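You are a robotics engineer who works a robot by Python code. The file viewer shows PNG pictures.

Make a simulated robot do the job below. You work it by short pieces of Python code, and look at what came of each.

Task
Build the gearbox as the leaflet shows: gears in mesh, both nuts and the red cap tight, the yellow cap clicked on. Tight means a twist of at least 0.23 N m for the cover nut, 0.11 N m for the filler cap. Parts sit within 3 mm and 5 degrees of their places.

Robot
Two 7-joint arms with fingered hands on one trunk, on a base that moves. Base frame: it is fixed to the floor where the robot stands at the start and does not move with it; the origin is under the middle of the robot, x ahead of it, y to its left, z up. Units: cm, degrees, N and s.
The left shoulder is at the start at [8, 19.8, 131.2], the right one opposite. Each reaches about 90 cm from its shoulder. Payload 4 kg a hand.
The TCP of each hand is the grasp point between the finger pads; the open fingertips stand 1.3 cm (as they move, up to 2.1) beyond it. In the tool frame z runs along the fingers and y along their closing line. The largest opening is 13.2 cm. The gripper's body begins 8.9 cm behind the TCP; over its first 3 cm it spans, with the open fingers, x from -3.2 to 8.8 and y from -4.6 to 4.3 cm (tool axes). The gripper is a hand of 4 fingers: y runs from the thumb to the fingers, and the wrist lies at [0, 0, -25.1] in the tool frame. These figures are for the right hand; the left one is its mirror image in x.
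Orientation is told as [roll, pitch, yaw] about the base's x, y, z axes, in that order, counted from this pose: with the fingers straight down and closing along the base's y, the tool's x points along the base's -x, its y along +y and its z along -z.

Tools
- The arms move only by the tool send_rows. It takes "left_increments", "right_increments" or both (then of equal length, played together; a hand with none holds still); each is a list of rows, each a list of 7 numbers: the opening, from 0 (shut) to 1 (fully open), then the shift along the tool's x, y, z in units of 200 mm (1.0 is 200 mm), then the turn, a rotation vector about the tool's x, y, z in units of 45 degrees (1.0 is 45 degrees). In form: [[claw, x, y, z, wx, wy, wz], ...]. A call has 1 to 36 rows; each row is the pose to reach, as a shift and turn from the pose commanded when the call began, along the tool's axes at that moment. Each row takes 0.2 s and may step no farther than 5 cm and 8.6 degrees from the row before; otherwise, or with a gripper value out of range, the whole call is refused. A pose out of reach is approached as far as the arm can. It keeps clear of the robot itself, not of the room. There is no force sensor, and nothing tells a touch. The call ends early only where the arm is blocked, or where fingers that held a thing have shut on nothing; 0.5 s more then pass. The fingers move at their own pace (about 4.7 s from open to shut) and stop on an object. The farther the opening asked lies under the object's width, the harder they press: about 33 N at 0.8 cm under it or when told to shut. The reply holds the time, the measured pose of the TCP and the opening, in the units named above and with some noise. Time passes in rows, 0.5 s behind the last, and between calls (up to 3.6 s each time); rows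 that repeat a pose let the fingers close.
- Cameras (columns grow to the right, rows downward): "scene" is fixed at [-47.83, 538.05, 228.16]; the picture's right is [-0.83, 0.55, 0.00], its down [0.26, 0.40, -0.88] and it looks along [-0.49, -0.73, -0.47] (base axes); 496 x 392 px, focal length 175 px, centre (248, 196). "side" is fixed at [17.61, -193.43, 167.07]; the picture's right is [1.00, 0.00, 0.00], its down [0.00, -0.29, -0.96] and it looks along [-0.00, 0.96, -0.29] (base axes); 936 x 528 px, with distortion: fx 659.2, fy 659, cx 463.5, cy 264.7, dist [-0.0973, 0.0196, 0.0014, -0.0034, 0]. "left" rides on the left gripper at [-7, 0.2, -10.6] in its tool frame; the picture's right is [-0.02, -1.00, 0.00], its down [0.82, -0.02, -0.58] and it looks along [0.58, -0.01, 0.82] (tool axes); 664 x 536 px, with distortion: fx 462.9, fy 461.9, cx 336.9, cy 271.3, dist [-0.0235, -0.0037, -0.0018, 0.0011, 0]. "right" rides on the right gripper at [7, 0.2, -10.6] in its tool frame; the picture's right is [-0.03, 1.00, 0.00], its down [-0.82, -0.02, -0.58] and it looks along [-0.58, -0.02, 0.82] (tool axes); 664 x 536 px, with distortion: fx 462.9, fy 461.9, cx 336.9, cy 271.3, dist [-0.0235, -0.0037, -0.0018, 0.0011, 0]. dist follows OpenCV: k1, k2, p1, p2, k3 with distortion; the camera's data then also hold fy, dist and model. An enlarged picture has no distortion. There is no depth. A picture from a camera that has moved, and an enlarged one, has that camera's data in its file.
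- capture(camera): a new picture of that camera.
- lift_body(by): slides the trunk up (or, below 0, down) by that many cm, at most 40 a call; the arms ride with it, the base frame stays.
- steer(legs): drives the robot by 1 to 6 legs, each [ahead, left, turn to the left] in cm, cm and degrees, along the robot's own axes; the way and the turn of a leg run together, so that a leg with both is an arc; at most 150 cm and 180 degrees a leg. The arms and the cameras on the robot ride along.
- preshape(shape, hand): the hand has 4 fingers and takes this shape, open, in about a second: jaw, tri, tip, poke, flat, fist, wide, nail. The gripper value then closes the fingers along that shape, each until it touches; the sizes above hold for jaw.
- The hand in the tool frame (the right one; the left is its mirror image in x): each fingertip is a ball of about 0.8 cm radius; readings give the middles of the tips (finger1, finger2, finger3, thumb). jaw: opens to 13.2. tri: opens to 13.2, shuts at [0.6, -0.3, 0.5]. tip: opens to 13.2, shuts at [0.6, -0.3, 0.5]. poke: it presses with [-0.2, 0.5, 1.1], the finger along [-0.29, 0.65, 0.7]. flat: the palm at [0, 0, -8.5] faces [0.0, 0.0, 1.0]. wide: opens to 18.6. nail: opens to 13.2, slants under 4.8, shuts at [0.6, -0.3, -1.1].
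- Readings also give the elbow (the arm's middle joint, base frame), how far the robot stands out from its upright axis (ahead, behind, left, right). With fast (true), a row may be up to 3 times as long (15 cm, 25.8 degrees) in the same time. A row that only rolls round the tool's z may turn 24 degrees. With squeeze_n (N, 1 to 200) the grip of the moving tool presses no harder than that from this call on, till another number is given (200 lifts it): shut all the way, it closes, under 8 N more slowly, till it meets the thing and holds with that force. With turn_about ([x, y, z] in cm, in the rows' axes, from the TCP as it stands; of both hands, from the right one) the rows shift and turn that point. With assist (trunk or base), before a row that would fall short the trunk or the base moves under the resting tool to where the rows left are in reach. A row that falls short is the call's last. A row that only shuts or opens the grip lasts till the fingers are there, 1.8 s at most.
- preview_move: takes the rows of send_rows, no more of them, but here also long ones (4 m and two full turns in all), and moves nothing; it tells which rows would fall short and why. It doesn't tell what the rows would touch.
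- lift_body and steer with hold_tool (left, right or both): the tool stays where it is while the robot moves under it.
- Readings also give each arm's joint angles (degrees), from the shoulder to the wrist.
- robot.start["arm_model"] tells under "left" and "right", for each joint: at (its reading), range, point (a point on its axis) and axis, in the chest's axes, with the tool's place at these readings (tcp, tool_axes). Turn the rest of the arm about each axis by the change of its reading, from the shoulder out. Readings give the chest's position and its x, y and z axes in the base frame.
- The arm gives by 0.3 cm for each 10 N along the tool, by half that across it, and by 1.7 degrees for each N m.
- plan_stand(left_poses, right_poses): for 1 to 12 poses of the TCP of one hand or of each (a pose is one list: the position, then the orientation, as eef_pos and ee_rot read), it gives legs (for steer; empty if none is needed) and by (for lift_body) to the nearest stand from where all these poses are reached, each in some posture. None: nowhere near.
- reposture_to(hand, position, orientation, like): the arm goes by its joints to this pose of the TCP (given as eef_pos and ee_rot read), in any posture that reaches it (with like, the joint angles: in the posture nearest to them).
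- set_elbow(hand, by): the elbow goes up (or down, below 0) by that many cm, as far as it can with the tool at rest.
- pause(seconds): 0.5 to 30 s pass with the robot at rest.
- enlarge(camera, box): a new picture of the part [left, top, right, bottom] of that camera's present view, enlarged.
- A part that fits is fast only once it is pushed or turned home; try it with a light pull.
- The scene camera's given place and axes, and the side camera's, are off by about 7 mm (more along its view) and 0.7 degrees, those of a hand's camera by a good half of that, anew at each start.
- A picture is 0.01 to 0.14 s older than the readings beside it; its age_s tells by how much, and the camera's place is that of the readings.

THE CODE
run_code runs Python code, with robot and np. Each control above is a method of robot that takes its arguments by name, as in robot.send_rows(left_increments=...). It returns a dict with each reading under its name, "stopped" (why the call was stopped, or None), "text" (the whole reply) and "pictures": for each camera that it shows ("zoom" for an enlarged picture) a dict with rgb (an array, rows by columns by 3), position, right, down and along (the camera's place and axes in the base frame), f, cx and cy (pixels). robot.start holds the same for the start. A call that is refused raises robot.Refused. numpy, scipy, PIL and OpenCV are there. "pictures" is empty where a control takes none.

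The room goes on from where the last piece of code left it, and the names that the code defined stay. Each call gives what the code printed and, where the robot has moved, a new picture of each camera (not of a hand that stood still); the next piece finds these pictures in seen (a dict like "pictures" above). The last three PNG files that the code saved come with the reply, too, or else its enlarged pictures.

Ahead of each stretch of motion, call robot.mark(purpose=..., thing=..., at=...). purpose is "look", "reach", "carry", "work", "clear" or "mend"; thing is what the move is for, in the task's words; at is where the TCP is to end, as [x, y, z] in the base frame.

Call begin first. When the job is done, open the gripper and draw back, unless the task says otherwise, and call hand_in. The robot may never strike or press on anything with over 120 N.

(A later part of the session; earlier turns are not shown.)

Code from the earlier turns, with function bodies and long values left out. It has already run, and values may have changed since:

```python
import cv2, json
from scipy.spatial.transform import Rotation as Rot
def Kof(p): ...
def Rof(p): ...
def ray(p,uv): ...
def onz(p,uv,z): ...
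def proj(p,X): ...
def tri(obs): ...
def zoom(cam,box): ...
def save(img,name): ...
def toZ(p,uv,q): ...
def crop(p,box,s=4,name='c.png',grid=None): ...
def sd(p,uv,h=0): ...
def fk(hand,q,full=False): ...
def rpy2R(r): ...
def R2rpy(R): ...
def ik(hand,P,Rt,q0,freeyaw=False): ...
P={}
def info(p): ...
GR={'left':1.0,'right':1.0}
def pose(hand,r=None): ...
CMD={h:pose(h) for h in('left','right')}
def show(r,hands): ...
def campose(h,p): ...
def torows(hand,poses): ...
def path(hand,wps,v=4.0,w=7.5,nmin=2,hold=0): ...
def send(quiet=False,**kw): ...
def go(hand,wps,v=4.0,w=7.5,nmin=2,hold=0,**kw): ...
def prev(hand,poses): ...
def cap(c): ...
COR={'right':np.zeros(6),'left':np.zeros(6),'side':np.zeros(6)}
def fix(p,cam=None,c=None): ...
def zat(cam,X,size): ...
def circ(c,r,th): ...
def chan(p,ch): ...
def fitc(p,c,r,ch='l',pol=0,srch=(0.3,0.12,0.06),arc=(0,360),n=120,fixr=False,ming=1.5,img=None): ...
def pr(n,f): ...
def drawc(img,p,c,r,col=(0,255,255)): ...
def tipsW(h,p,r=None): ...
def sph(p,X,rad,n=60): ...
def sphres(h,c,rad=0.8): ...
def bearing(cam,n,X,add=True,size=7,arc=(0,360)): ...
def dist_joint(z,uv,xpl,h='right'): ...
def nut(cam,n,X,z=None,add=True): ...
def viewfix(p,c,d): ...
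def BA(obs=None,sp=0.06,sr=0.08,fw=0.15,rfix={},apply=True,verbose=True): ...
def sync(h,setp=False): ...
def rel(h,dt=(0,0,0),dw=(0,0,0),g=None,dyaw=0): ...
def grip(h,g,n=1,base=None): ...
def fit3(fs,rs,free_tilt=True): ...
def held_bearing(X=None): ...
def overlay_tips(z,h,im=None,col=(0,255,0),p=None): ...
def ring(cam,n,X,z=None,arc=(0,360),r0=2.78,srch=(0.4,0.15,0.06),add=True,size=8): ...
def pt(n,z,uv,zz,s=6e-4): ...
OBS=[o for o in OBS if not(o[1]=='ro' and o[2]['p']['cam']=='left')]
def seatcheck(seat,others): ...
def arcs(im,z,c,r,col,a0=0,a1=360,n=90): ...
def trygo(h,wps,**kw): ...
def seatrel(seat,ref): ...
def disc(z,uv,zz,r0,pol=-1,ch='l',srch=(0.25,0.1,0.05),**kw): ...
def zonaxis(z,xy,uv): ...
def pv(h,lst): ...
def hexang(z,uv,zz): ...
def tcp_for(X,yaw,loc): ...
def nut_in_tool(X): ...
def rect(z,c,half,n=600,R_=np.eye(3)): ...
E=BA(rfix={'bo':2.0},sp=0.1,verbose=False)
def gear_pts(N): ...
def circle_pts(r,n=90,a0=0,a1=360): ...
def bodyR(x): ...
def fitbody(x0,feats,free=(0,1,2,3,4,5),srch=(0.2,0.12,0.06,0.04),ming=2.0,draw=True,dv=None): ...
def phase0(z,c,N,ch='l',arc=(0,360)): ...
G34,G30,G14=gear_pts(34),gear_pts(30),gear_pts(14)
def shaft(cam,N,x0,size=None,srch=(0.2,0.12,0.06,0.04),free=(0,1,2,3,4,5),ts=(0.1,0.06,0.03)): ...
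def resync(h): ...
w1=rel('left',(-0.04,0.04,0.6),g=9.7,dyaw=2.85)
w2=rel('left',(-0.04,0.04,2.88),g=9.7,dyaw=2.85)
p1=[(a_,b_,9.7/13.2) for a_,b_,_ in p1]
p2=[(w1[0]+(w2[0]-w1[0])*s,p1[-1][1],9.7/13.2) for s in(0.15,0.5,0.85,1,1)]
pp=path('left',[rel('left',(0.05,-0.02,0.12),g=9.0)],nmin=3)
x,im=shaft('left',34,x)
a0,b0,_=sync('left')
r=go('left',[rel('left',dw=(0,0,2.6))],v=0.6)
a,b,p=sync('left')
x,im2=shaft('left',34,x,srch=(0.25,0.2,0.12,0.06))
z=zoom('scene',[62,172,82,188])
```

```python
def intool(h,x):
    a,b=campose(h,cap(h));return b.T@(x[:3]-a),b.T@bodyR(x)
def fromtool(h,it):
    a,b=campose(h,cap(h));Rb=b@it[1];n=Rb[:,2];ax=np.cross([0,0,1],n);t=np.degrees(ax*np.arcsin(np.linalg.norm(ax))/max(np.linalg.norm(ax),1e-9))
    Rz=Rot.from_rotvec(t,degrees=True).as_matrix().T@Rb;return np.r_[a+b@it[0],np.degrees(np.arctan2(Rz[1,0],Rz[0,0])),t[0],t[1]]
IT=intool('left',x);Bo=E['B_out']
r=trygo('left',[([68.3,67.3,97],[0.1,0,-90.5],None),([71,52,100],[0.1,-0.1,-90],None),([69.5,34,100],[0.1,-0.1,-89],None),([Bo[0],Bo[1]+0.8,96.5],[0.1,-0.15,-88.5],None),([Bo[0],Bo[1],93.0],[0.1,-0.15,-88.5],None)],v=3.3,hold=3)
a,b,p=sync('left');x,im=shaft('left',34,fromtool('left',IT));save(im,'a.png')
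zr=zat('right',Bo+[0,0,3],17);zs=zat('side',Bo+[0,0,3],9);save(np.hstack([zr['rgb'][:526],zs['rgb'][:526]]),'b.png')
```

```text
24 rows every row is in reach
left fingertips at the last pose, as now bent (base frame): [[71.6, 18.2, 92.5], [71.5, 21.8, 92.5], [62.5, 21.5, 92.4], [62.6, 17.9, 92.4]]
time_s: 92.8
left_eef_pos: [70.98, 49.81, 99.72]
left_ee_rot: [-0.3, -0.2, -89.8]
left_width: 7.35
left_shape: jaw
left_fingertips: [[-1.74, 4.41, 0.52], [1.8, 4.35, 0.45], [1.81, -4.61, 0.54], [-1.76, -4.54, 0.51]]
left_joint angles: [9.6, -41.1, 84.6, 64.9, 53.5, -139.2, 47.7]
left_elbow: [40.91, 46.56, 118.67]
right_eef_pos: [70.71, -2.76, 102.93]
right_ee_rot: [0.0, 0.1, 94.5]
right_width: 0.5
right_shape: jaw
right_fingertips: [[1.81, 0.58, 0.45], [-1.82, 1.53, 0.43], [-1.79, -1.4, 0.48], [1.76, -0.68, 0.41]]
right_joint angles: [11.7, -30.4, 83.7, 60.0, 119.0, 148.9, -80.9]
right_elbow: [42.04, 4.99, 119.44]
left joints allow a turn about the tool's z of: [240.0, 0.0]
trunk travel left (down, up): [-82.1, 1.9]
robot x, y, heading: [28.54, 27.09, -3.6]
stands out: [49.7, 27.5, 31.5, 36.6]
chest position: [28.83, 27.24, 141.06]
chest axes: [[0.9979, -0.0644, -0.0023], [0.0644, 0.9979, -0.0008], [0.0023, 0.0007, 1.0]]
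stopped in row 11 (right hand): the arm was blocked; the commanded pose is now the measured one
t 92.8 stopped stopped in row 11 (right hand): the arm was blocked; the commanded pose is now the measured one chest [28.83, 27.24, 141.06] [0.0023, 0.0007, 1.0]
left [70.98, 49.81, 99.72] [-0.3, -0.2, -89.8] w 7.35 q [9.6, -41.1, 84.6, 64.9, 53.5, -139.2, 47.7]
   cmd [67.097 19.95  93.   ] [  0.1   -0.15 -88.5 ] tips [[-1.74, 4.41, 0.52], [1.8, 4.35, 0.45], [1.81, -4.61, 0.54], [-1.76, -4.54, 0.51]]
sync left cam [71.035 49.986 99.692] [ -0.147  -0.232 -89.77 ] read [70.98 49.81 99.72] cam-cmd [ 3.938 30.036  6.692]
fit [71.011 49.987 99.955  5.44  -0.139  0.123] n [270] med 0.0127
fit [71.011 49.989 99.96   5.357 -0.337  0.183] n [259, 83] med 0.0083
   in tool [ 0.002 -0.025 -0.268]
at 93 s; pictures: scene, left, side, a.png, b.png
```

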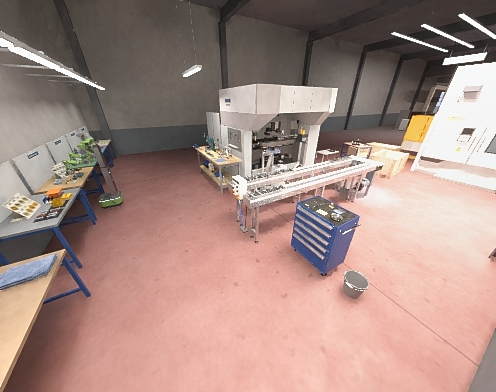

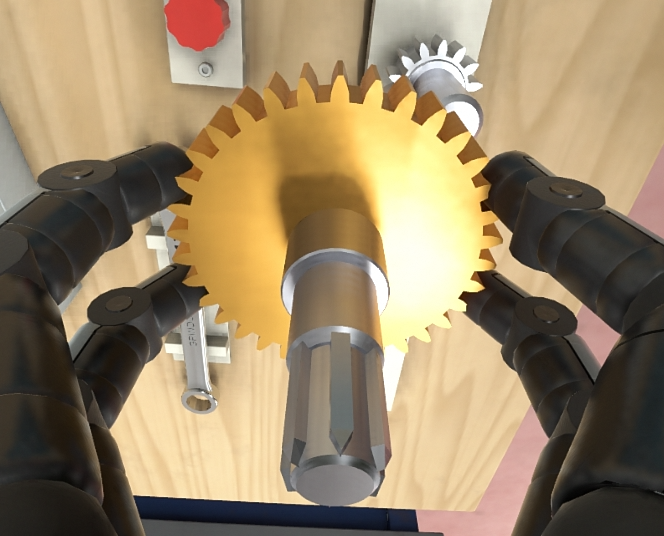

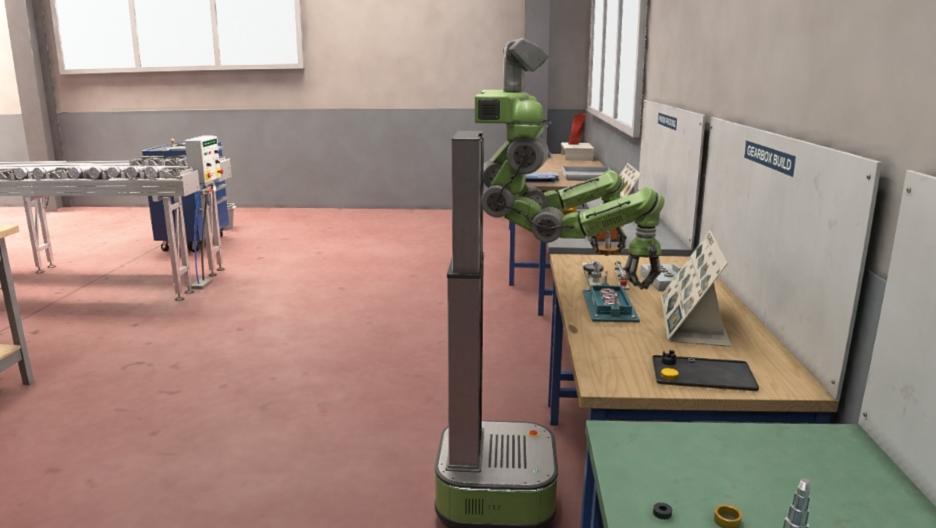

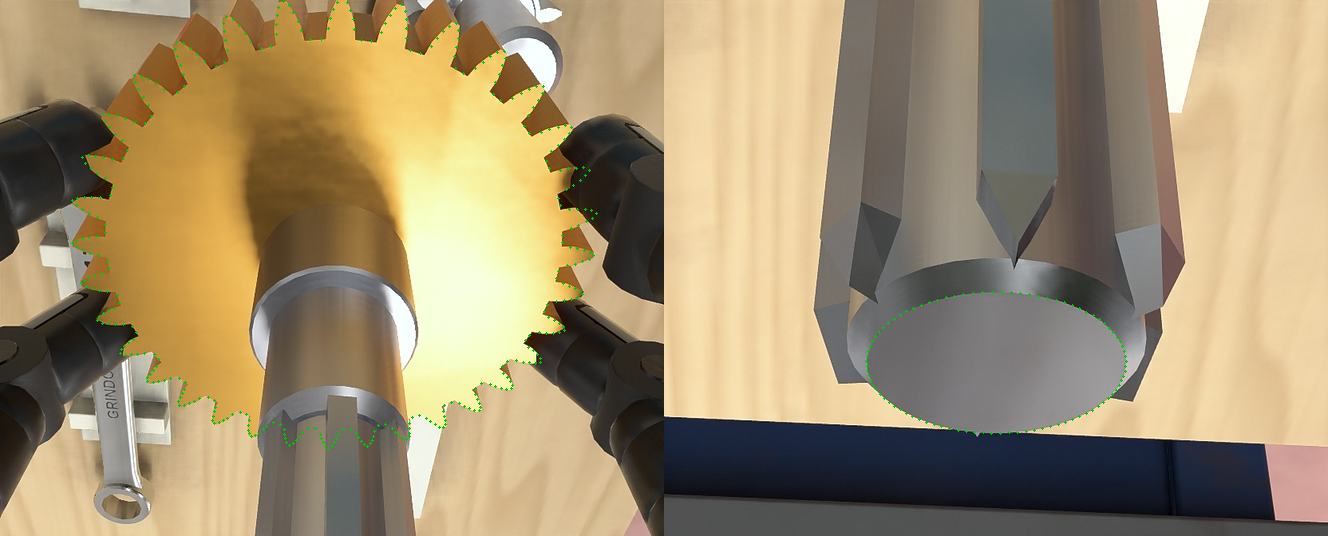

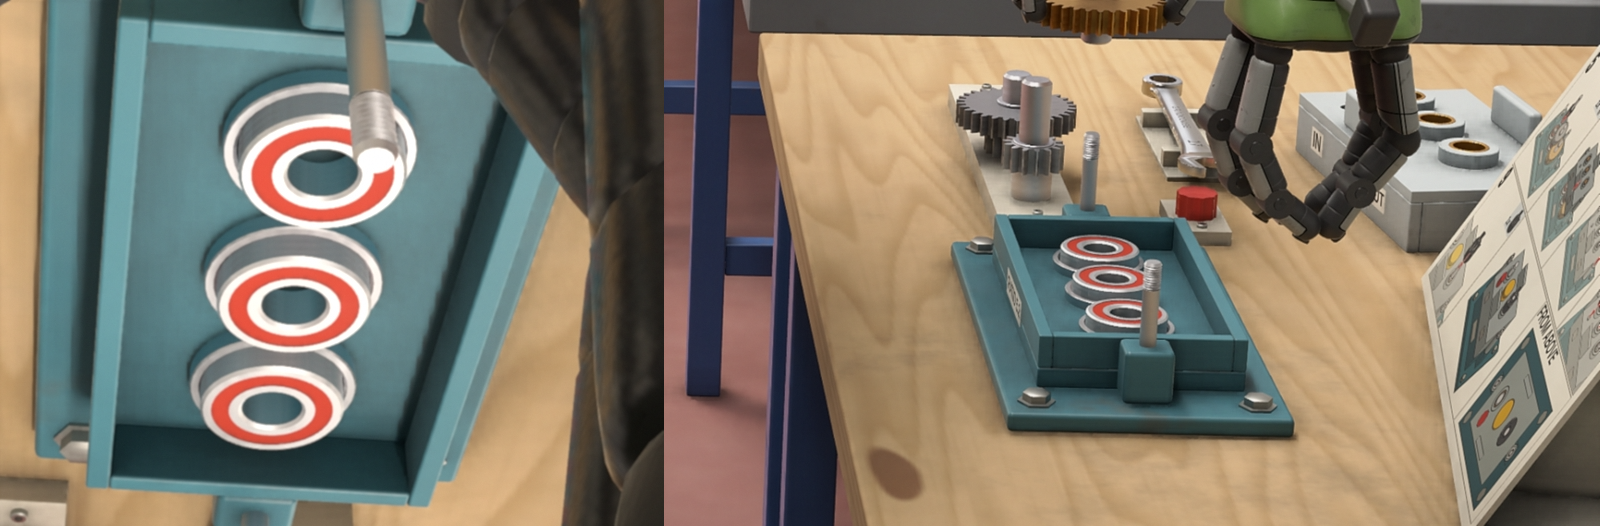

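```python
resync('left');resync('right')
a,b,p=sync('right');nt,f,im=nut_in_tool(a+b@[-1.8,0,0.7]);print(fit3([f],[0.53]))
P['red2']=zat('left',E['red'],5);P['i2']=zat('left',E['i_top']-[0,0,3.5],6)
z=zoom('side',[578,232,630,285]);z.update(cam='side',t=0);P['Smid']=z
print('tip',[zonaxis(z,x,proj(fix(z),x[:3]-[0,0,d_])) for d_ in(3.2,)])
im=z['rgb'].copy()
for d_ in(1.6,3.2): arcs(im,z,x[:3]-[0,0,d_],4.5 if d_<2 else 0.8,(0,255,0),200,340,12)
save(cv2.resize(im,None,fx=2,fy=2,interpolation=cv2.INTER_CUBIC),'a.png')
save(zoom('side',[460,80,720,300])['rgb'],'b.png')
```

```text
sync left cam [71.035 49.986 99.692] [ -0.147  -0.232 -89.77 ] read [70.98 49.81 99.72] cam-cmd [ 3.938 30.036  6.692]
cmd now [71.007 49.898 99.706] [ -0.224  -0.216 -89.785]
sync right cam [ 70.807  -2.785 103.146] [ 0.216  0.028 94.614] read [ 70.71  -2.76 102.93] cam-cmd [-0.047 -0.013 -0.085]
cmd now [ 70.758  -2.773 103.038] [ 0.108  0.064 94.557]
sync right cam [ 70.807  -2.785 103.146] [ 0.216  0.028 94.614] read [ 70.71  -2.76 102.93] cam-cmd [ 0.048 -0.013  0.108]
nut [ 70.606  -0.984 102.445] r 0.529 rms 0.0016 n 60
nut in tool [-1.827  0.051  0.72 ]
(array([-1.827,  0.051,  0.721]), array([ 0.011, -0.201]), np.float64(0.0015669677391637368))
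tip [(np.float64(96.76), np.float64(0.0))]
at 93 s; pictures: a.png, b.png
```

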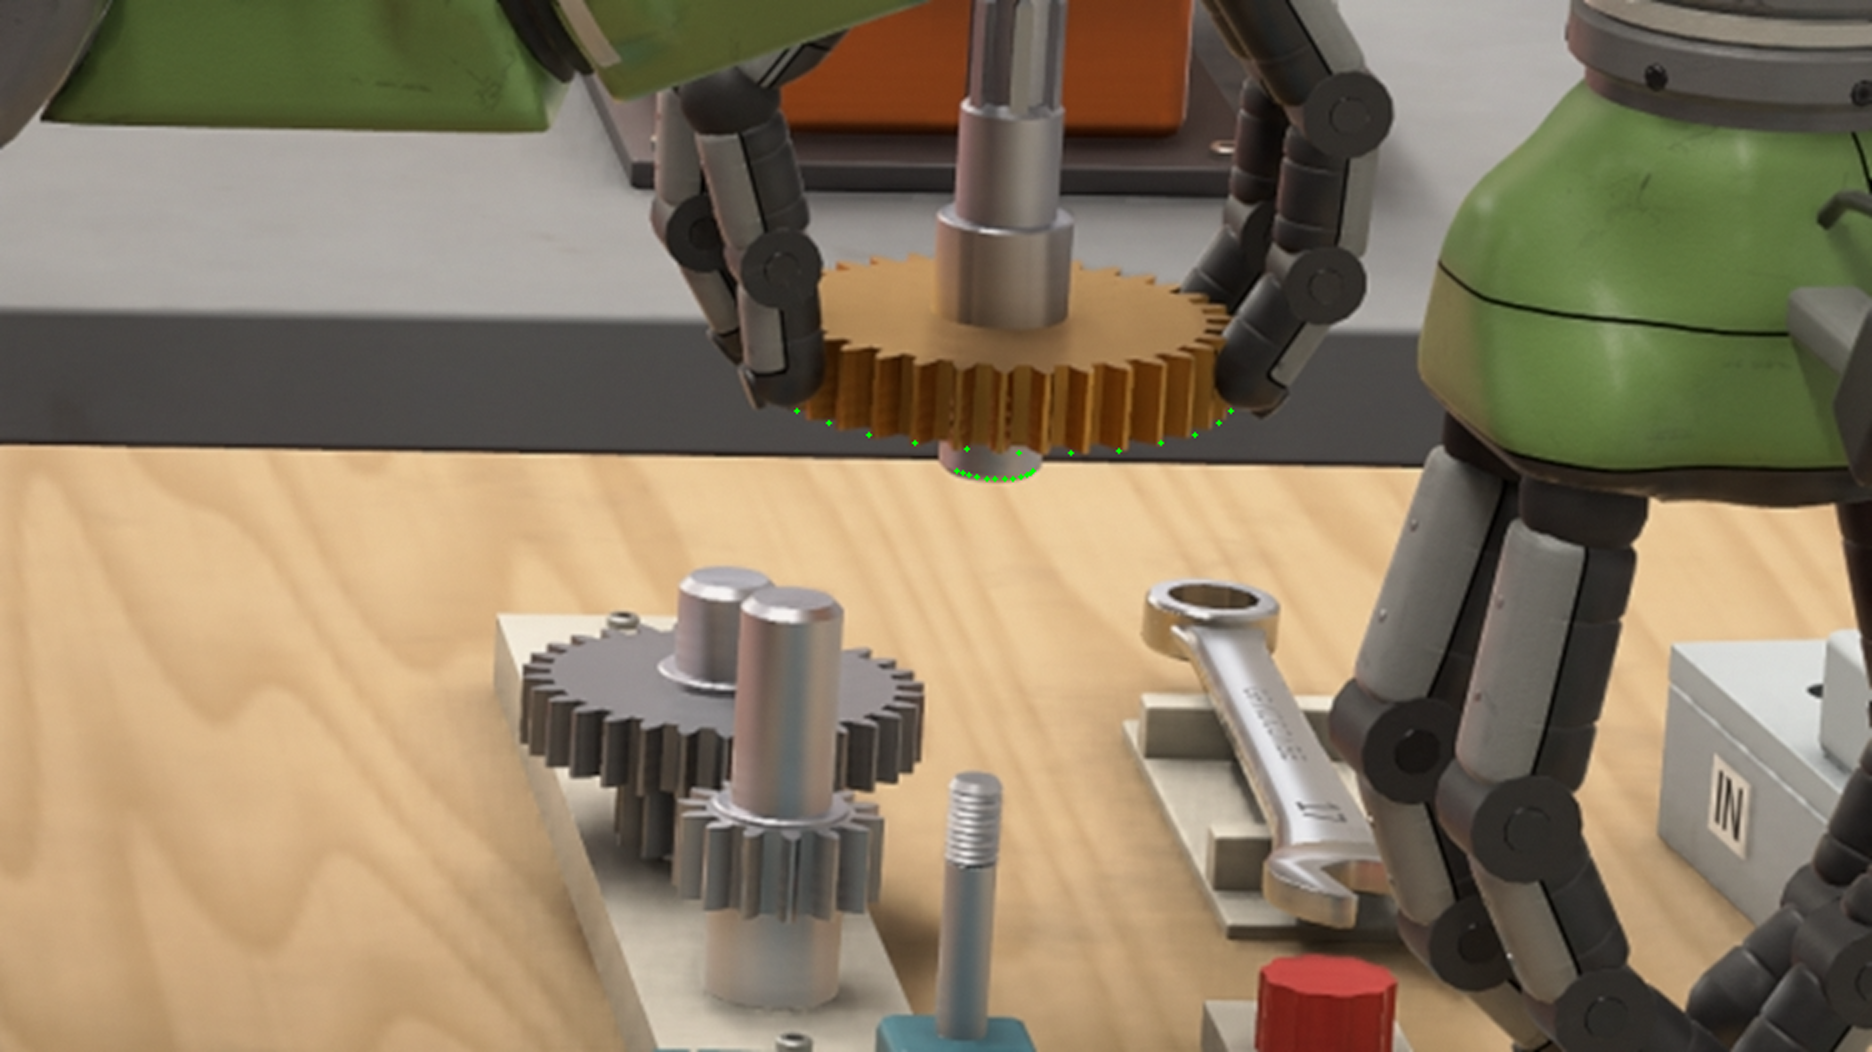

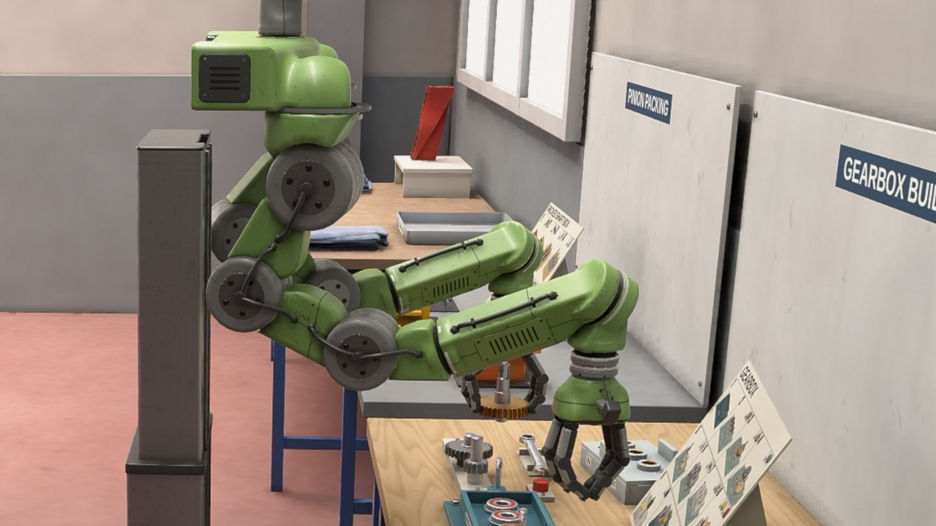

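```python
r=trygo('left',[([70.5,35,99.8],[0.0,-0.15,-89],None),([Bo[0],Bo[1]+0.8,96.5],[0.0,-0.25,-88.5],None),([Bo[0],Bo[1],92.7],[0.0,-0.25,-88.5],None)],v=2.8,hold=3)
a,b,p=sync('left');x,im=shaft('left',34,fromtool('left',IT));save(im,'a.png')
zr=zat('right',Bo+[0,0,3],17);zs=zat('side',Bo+[0,0,3],9);save(np.hstack([zr['rgb'][:526],zs['rgb'][:526]]),'b.png')
```

```text
18 rows every row is in reach
left fingertips at the last pose, as now bent (base frame): [[71.6, 18.2, 92.2], [71.5, 21.8, 92.2], [62.5, 21.5, 92.1], [62.7, 17.9, 92.1]]
time_s: 93.9
left_eef_pos: [70.92, 49.66, 99.58]
left_ee_rot: [-0.3, -0.3, -89.5]
left_width: 7.35
left_shape: jaw
left_fingertips: [[-1.74, 4.41, 0.52], [1.8, 4.35, 0.45], [1.81, -4.61, 0.54], [-1.76, -4.54, 0.51]]
left_joint angles: [9.5, -41.1, 84.6, 64.7, 53.5, -139.1, 48.0]
left_elbow: [40.91, 46.56, 118.67]
right_eef_pos: [70.73, -2.76, 103.0]
right_ee_rot: [0.0, 0.1, 94.5]
right_width: 0.5
right_shape: jaw
right_fingertips: [[1.81, 0.58, 0.45], [-1.82, 1.53, 0.43], [-1.79, -1.4, 0.48], [1.76, -0.68, 0.41]]
right_joint angles: [11.7, -30.5, 83.6, 60.0, 119.0, 148.9, -80.9]
right_elbow: [42.25, 4.97, 119.72]
left joints allow a turn about the tool's z of: [240.0, 0.0]
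trunk travel left (down, up): [-82.1, 1.9]
robot x, y, heading: [28.54, 27.09, -3.6]
stands out: [49.7, 27.5, 31.4, 36.7]
chest position: [28.81, 27.1, 141.16]
chest axes: [[0.9979, -0.0644, -0.0022], [0.0644, 0.9979, -0.0004], [0.0023, 0.0002, 1.0]]
stopped in row 2 (right hand): the arm was blocked; the commanded pose is now the measured one
t 93.9 stopped stopped in row 2 (right hand): the arm was blocked; the commanded pose is now the measured one chest [28.81, 27.1, 141.16] [0.0023, 0.0002, 1.0]
left [70.92, 49.66, 99.58] [-0.3, -0.3, -89.5] w 7.35 q [9.5, -41.1, 84.6, 64.7, 53.5, -139.1, 48.0]
   cmd [67.097 19.95  92.7  ] [  0.    -0.25 -88.5 ] tips [[-1.74, 4.41, 0.52], [1.8, 4.35, 0.45], [1.81, -4.61, 0.54], [-1.76, -4.54, 0.51]]
sync left cam [70.916 49.721 99.591] [ -0.212  -0.41  -89.38 ] read [70.92 49.66 99.58] cam-cmd [ 3.819 29.771  6.891]
fit [70.899 49.72  99.854  5.962 -0.741  0.698] n [277] med 0.0129
fit [70.892 49.725 99.858  5.733 -0.527  0.25 ] n [258, 85] med 0.0073
   in tool [ 0.003 -0.025 -0.267]
at 94 s; pictures: scene, side, a.png, b.png
```

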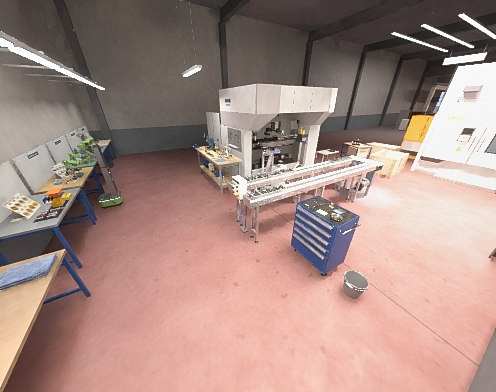

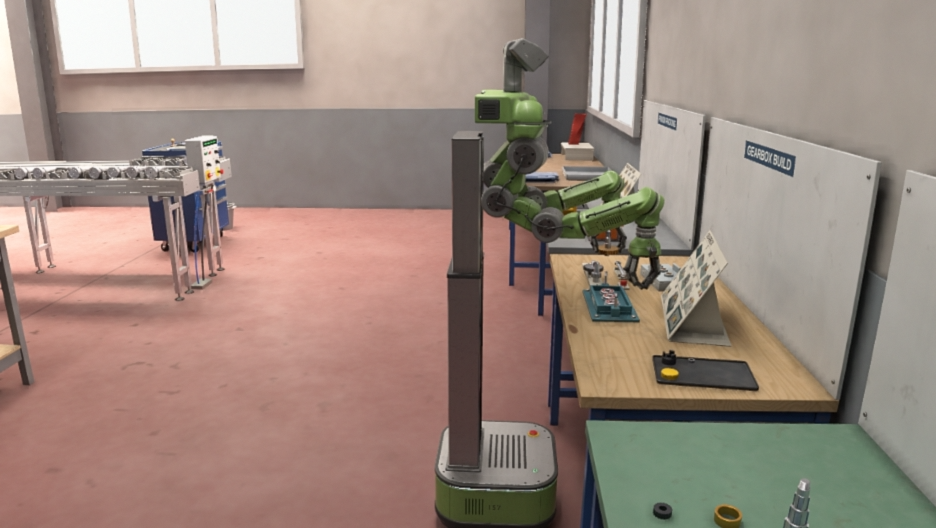

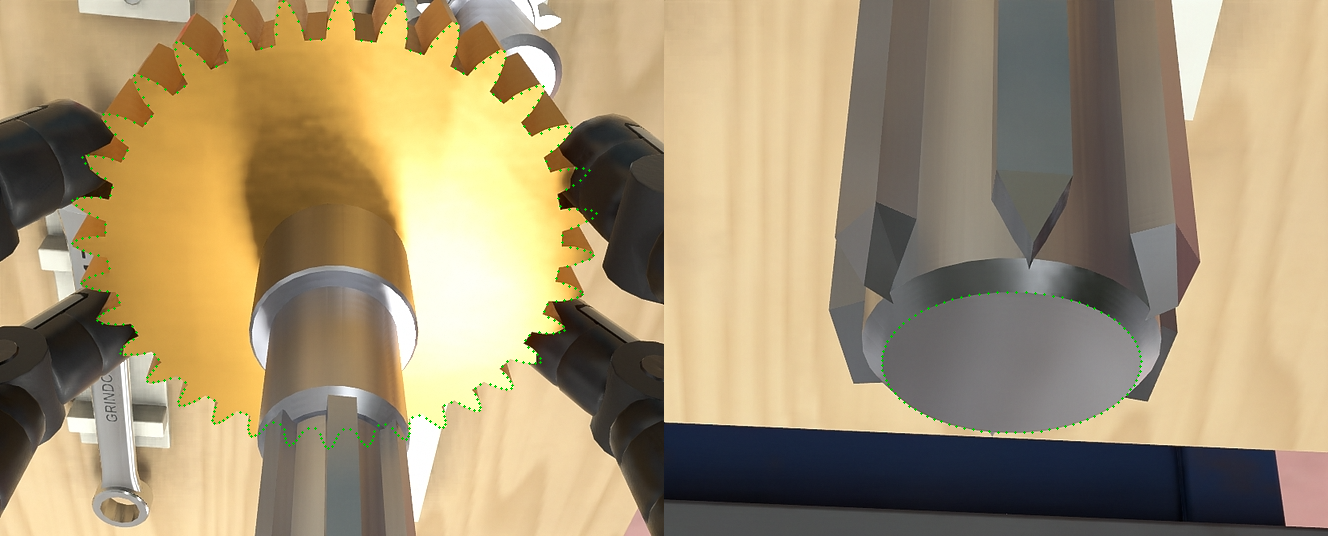

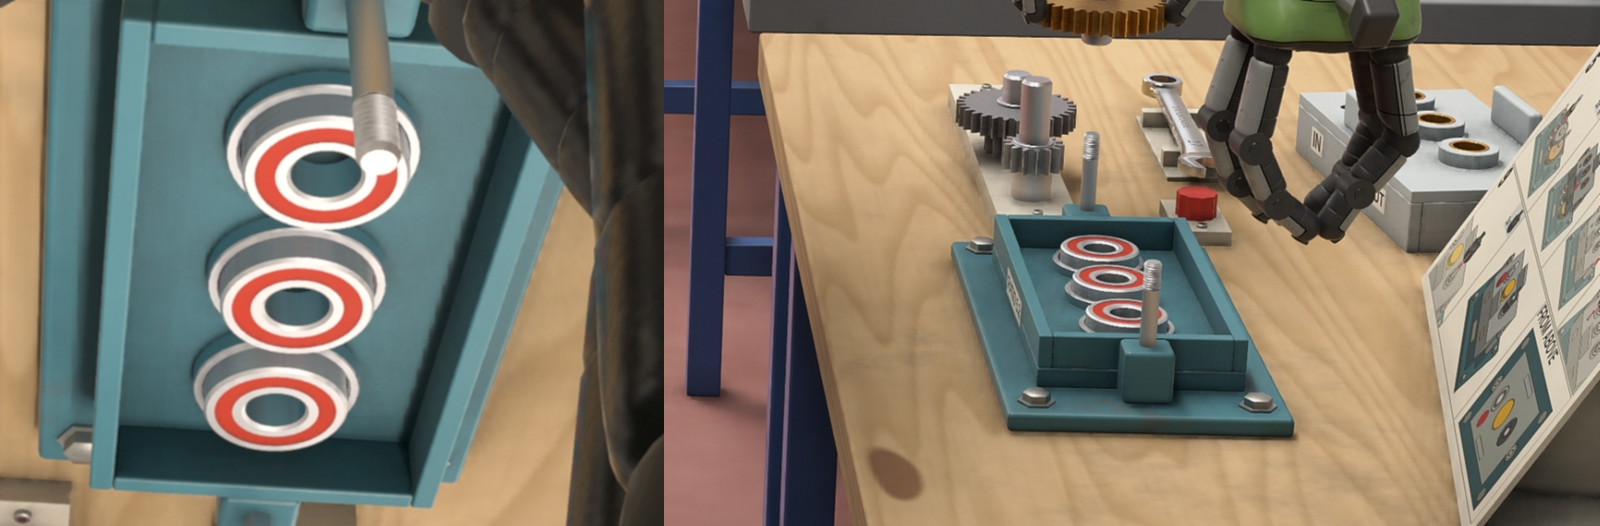

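```python
sv=CMD['left'];CMD['left']=(np.array([67.949,67.927,90.917]),rpy2R([0.086,0.065,-90.789]))
pp=path('left',[([68.3,67.3,97],[0.1,0,-90.5],None),([71,52,100],[0.1,-0.1,-90],None),([69.5,34,100],[0.1,-0.1,-89],None),([Bo[0],Bo[1]+0.8,96.5],[0.1,-0.15,-88.5],None),([Bo[0],Bo[1],93.0],[0.1,-0.15,-88.5],None)],v=3.3,hold=3)
for i in range(7,13):print(i+1,pp[i][0])
CMD['left']=sv;resync('left');resync('right')
def pv2(h,**kw):
    p_,e,g=rel(h,**kw);r=robot.preview_move(**{h+'_increments':torows(h,[(p_,rpy2R(e),GR[h])])});print(h,kw,r['text'].split('\n')[0][:300])
for d_ in(10,30,90,-10):pv2('left',dyaw=d_)
for d_ in((0,-3,0),(0,-10,0),(5,0,0),(0,0,3)):pv2('left',dw=d_)
for d_ in((3,0,0),(0,0,-3),(0,0,2),(-3,0,0)):pv2('right',dw=d_)
save(cv2.resize(zoom('scene',[60,120,143,186])['rgb'],None,fx=2.5,fy=2.5,interpolation=cv2.INTER_CUBIC),'a.png')
save(zoom('side',[450,130,610,260])['rgb'],'b.png')
```

```text
8 [70.985 52.771 99.992]
9 [ 70.963  49.76  100.   ]
10 [ 70.814  46.738 100.   ]
11 [ 70.574  43.695 100.   ]
12 [ 70.269  40.651 100.   ]
13 [ 69.928  37.627 100.   ]
sync left cam [70.916 49.721 99.591] [ -0.212  -0.41  -89.38 ] read [70.92 49.66 99.58] cam-cmd [ 3.819 29.771  6.891]
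cmd now [70.918 49.69  99.585] [ -0.256  -0.355 -89.44 ]
sync right cam [ 70.688  -2.724 103.08 ] [ 0.221  0.079 94.6  ] read [ 70.73  -2.76 103.  ] cam-cmd [-0.07   0.048  0.042]
cmd now [ 70.709  -2.742 103.04 ] [ 0.11  0.09 94.55]
left {'dyaw': 10} every row is in reach
left {'dyaw': 30} every row is in reach
left {'dyaw': 90} every row is in reach
left {'dyaw': -10} every row is in reach
left {'dw': (0, -3, 0)} every row is in reach
left {'dw': (0, -10, 0)} every row is in reach
left {'dw': (5, 0, 0)} every row is in reach
left {'dw': (0, 0, 3)} every row is in reach
right {'dw': (3, 0, 0)} every row is in reach
right {'dw': (0, 0, -3)} every row is in reach
right {'dw': (0, 0, 2)} every row is in reach
right {'dw': (-3, 0, 0)} every row is in reach
at 94 s; pictures: scene, side, a.png, b.png
```

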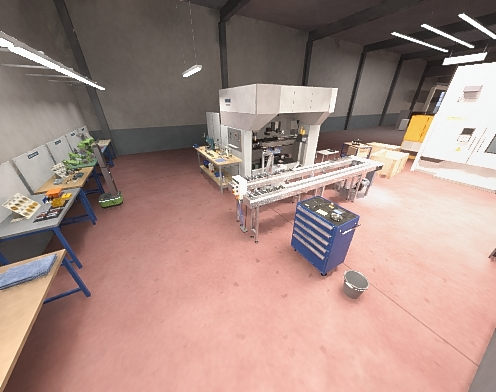

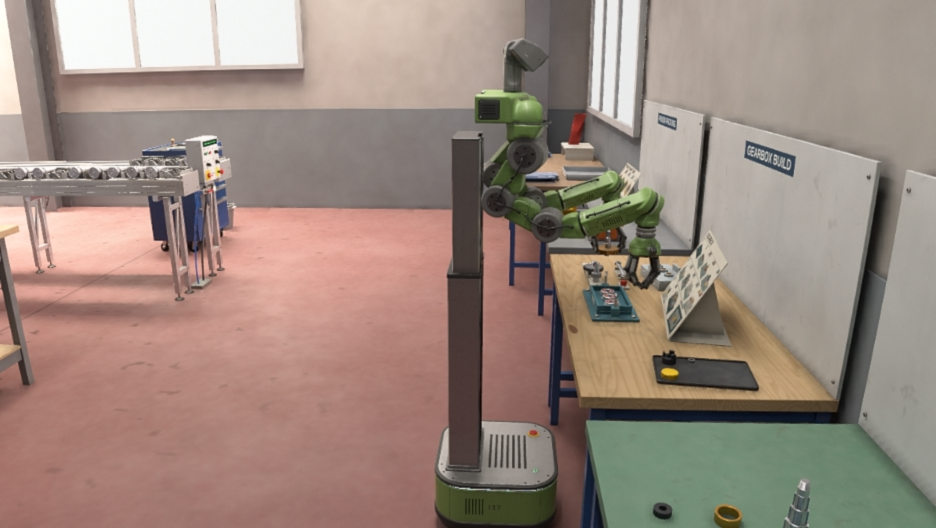

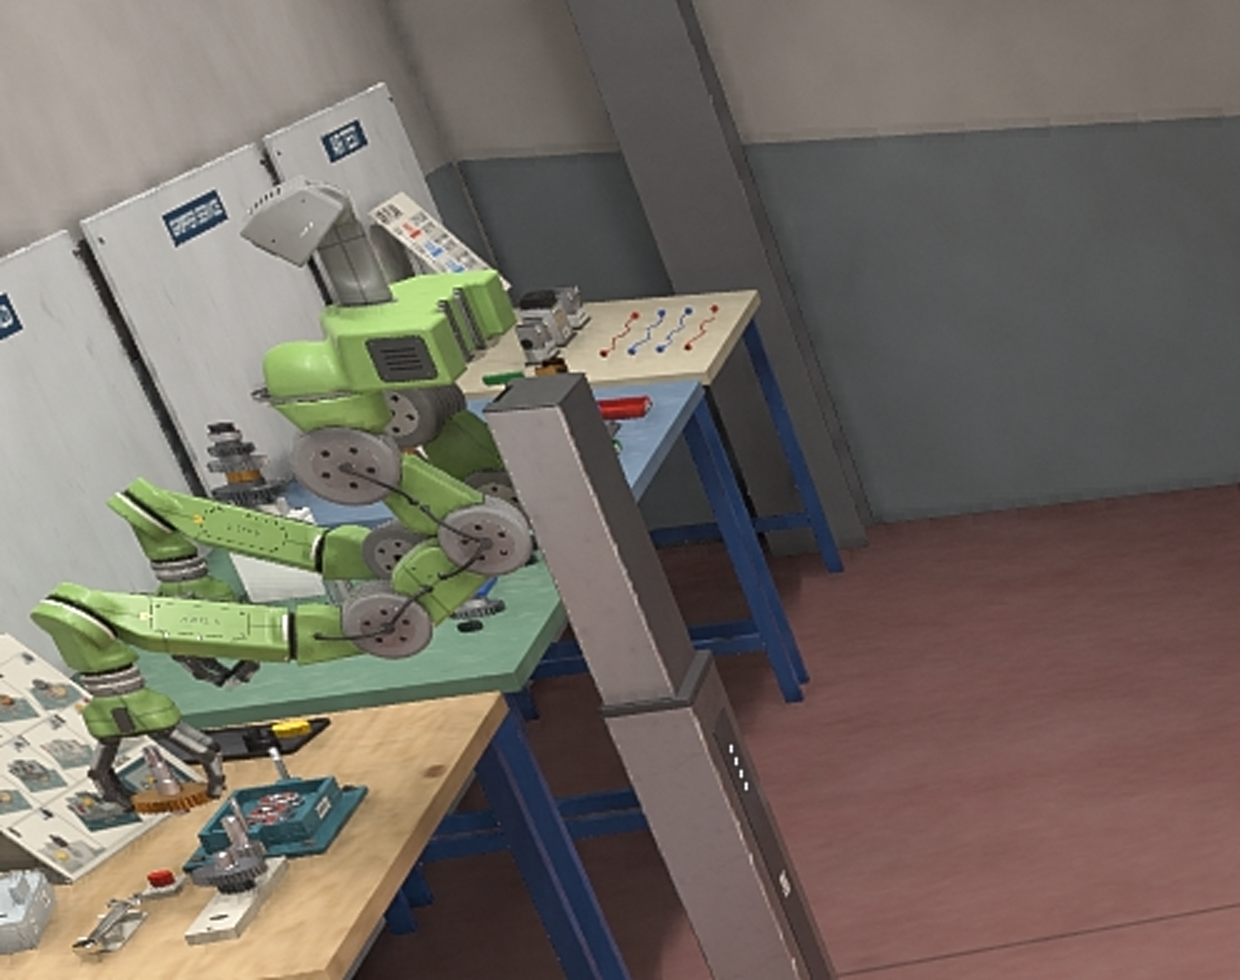

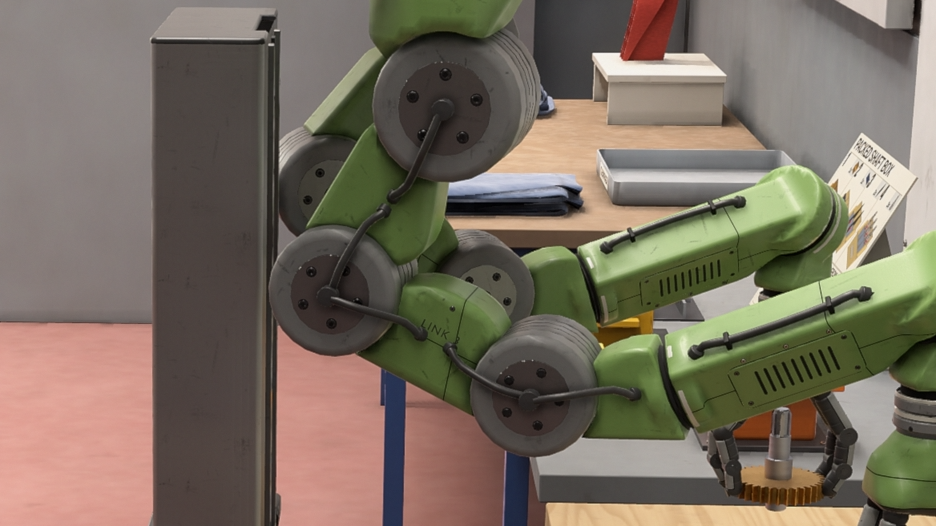

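```python
r=trygo('left',[([75.5,46,99.8],[-0.1,-0.2,-89.3],None),([74,33,99.5],[0.0,-0.2,-89],None),([Bo[0]+0.4,Bo[1]+0.8,96.5],[0.0,-0.25,-88.5],None),([Bo[0],Bo[1],92.7],[0.0,-0.25,-88.5],None)],v=3.0,hold=3)
if r['stopped']: resync('left');resync('right')
a,b,p=sync('left');x,im=shaft('left',34,fromtool('left',IT));save(im,'a.png')
zr=zat('right',Bo+[0,0,3],17);zs=zat('side',Bo+[0,0,3],9);save(np.hstack([zr['rgb'][:526],zs['rgb'][:526]]),'b.png')
```

```text
18 rows every row is in reach
left fingertips at the last pose, as now bent (base frame): [[71.5, 18.2, 92.2], [71.4, 21.8, 92.2], [62.4, 21.6, 92.2], [62.5, 18.0, 92.2]]
t 98.3 stopped None chest [28.88, 27.1, 140.9] [0.0022, -0.0009, 1.0]
left [67.07, 19.91, 92.8] [0.1, 0.1, -88.4] w 7.35 q [-38.6, -24.9, 77.4, 43.8, 39.8, -118.4, 83.8]
   cmd [67.097 19.95  92.7  ] [  0.    -0.25 -88.5 ] tips [[-1.74, 4.41, 0.52], [1.8, 4.35, 0.45], [1.81, -4.61, 0.54], [-1.76, -4.54, 0.51]]
sync left cam [67.049 20.134 92.68 ] [  0.231   0.009 -88.334] read [67.07 19.91 92.8 ] cam-cmd [-0.047  0.184 -0.02 ]
fit [67.03  20.133 92.957  7.022 -0.081 -0.112] n [309] med 0.0092
fit [67.026 20.135 92.952  6.743 -0.032 -0.229] n [307, 89] med 0.0068
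   in tool [ 0.001 -0.022 -0.272]
at 98 s; pictures: scene, left, side, a.png, b.png
```

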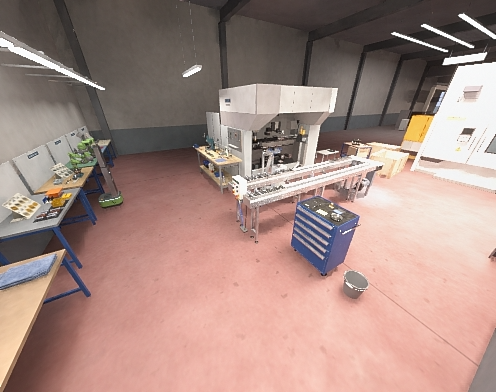

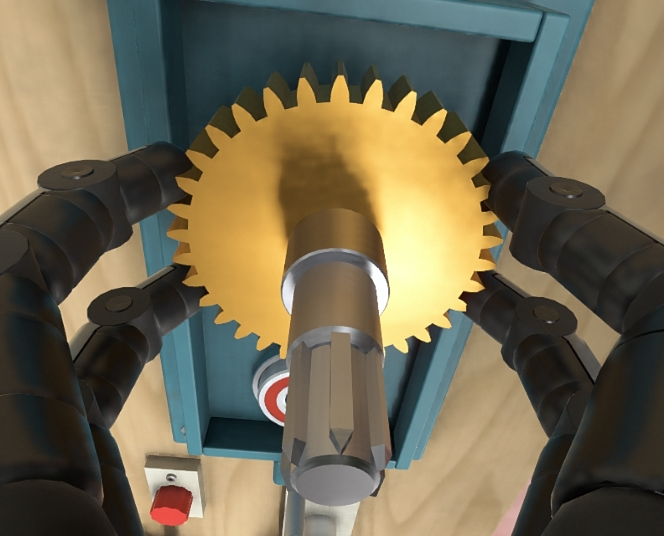

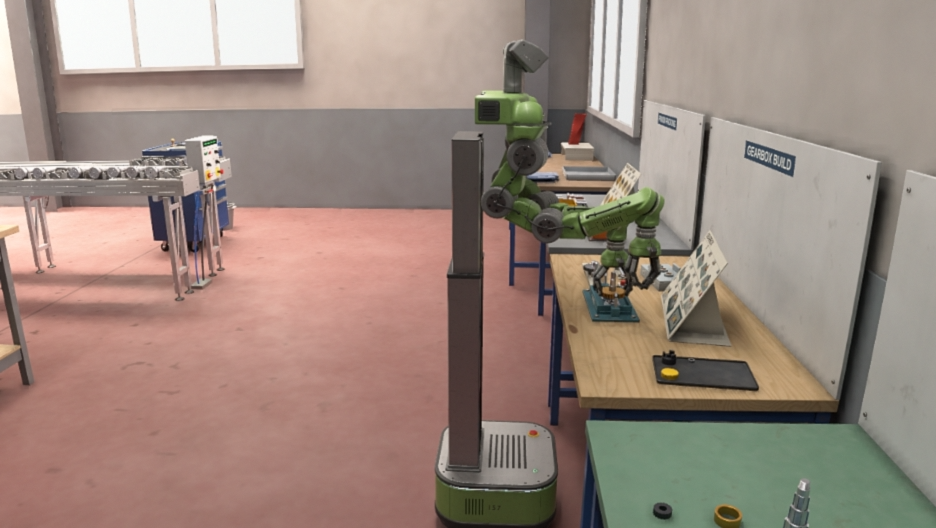

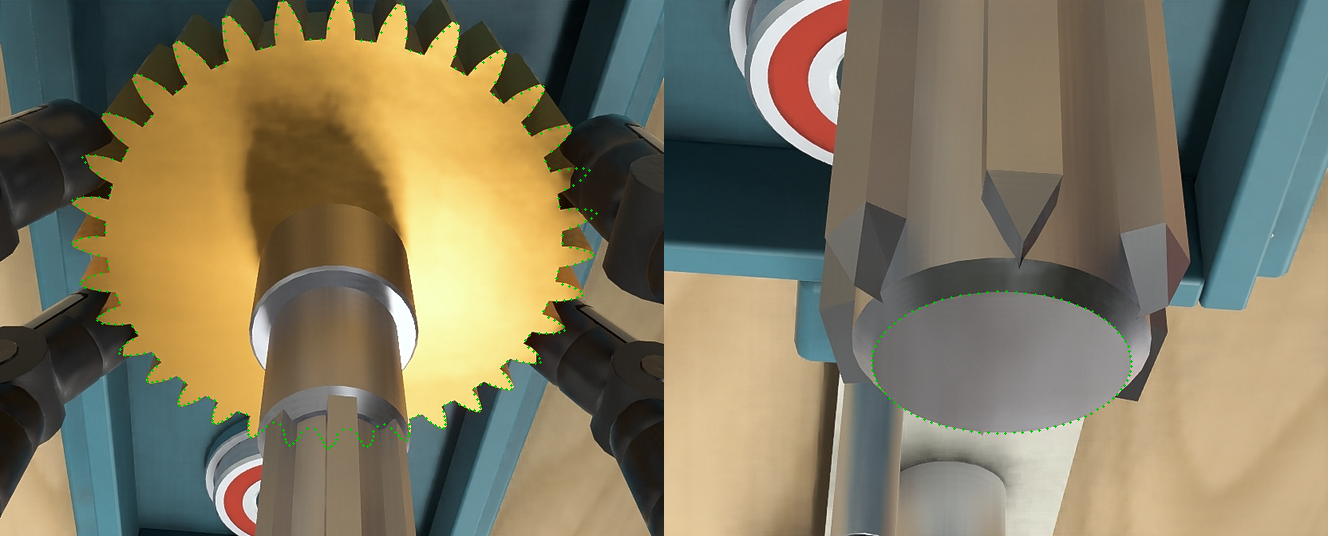

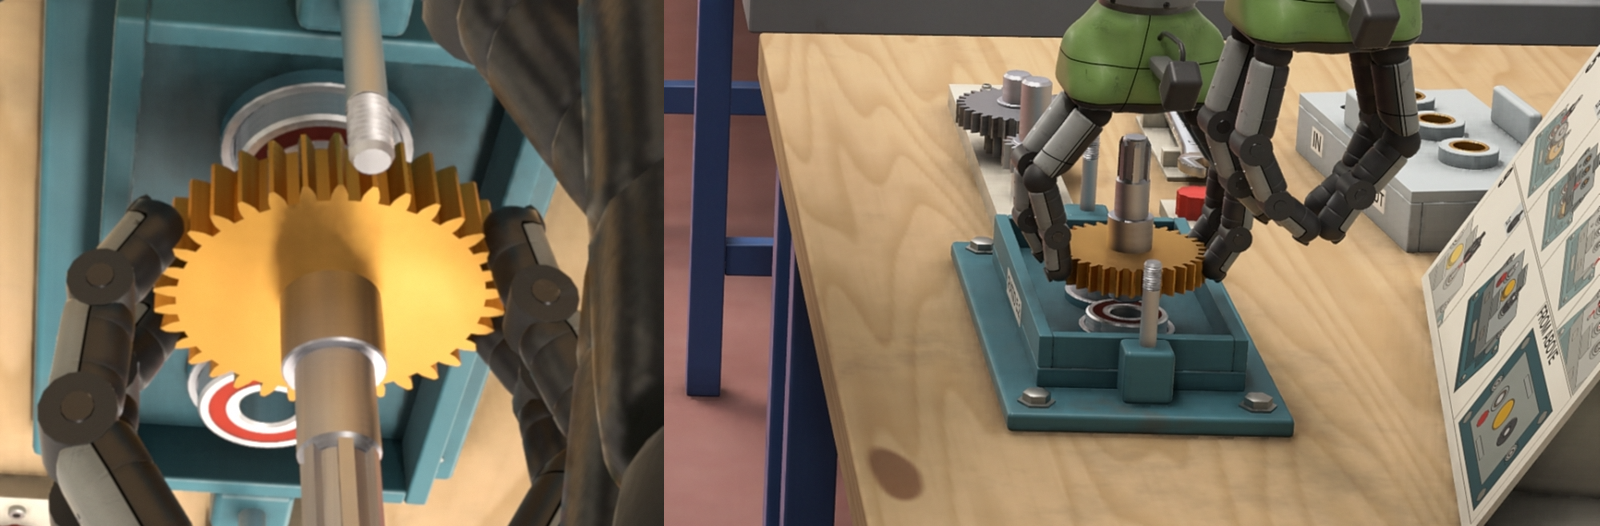

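```python
def addbody(n,z,x,r,kind):
    th=np.linspace(0,2*np.pi,24,endpoint=False);OBS.append((n,kind,dict(c=x[:3].copy(),r=r,uv=proj(fix(z),circ(x[:3],r,th)),p=z,s=8e-4)))
def part_bearing(cam,n,arc,arc2=None):
    z=zat(cam,E[n],6);im=z['rgb'].copy()
    f=fitc(z,E[n],2.0,'red',-1,srch=(0.35,0.15,0.06),arc=arc,img=im,ming=3,n=60,fixr=True);pr(n+cam,f);OBS.append((n,'bo',f))
    if arc2: f=fitc(z,f['c'],1.414,'red',1,srch=(0.15,0.06),arc=arc2,img=im,ming=3,n=60,fixr=True);pr(n+cam,f);OBS.append((n,'bi',f))
    return im
im1=part_bearing('left','B_in',(-50,55),(-40,40));im2=part_bearing('right','B_in',(-20,105),(-10,115))
z=zat('right',E['s_out'],8);im3=z['rgb'].copy();f=fitc(z,E['s_out'],2.737,'r',-1,srch=(0.3,0.15,0.06),arc=[(255,350),(190,220)],img=im3,ming=2,fixr=True);pr('s_out',f);OBS.append(('s_out','ro',f))
f=disc(z,proj(fix(z),onz(fix(zr),(373,162),94.46)),94.46,0.4,0,'b',srch=(0.1,0.05),img=im3);pr('stud',f);pt('studN',z,proj(fix(z),f['c']),94.46)
zg=zat('right',x[:3],11);xr,im4=fitbody(x,[(zg,G34,0,'r',-1)],free=(0,1,2,3),srch=(0.25,0.2,0.12,0.06,0.04))
addbody('g98',zg,xr,4.5,'g34r');addbody('g98',p,x,4.5,'g34')
zc=zat('left',E['scA'],7);P['zc']=zc
save(np.vstack([np.hstack([im1,im2,zc['rgb']]),np.hstack([im3,im4[0],P['red2']['rgb']])]),'a.png')
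RF={'bo':2.0,'g34':4.5}
E=BA(rfix=RF,sp=0.1,verbose=False);print('offset',E['B_out']-E['g98'],E['v']['left',p['t']],E['v']['right',p['t']],COR)
```

```text
B_inleft [67.899 31.613 88.885] r 2.000 rms 0.0025 n 60
B_inleft [67.897 31.615 88.885] r 1.414 rms 0.0016 n 60
B_inright [68.154 31.38  88.885] r 2.000 rms 0.0075 n 56
B_inright [68.163 31.415 88.885] r 1.414 rms 0.0021 n 60
s_out [67.407 19.875 88.022] r 2.737 rms 0.0055 n 32
stud [66.916 12.833 94.46 ] r 0.402 rms 0.0029 n 120
fit [67.228 19.759 93.062  6.741 -0.032 -0.229] n [306] med 0.0143
offset [ 0.145 -0.117 -4.015] [-0.03  -0.041 -0.027  0.029  0.001 -0.17 ] [-0.128  0.032  0.03   0.015  0.072  0.085] {'right': array([ 0.736,  0.215, -0.837, -0.266, -0.219,  0.147]), 'left': array([ 0.129,  0.279, -0.044, -0.045, -0.059, -0.013]), 'side': array([-1.468, -0.771, -0.943, -0.444, -0.02 ,  0.01 ])}
at 98 s; pictures: a.png
```

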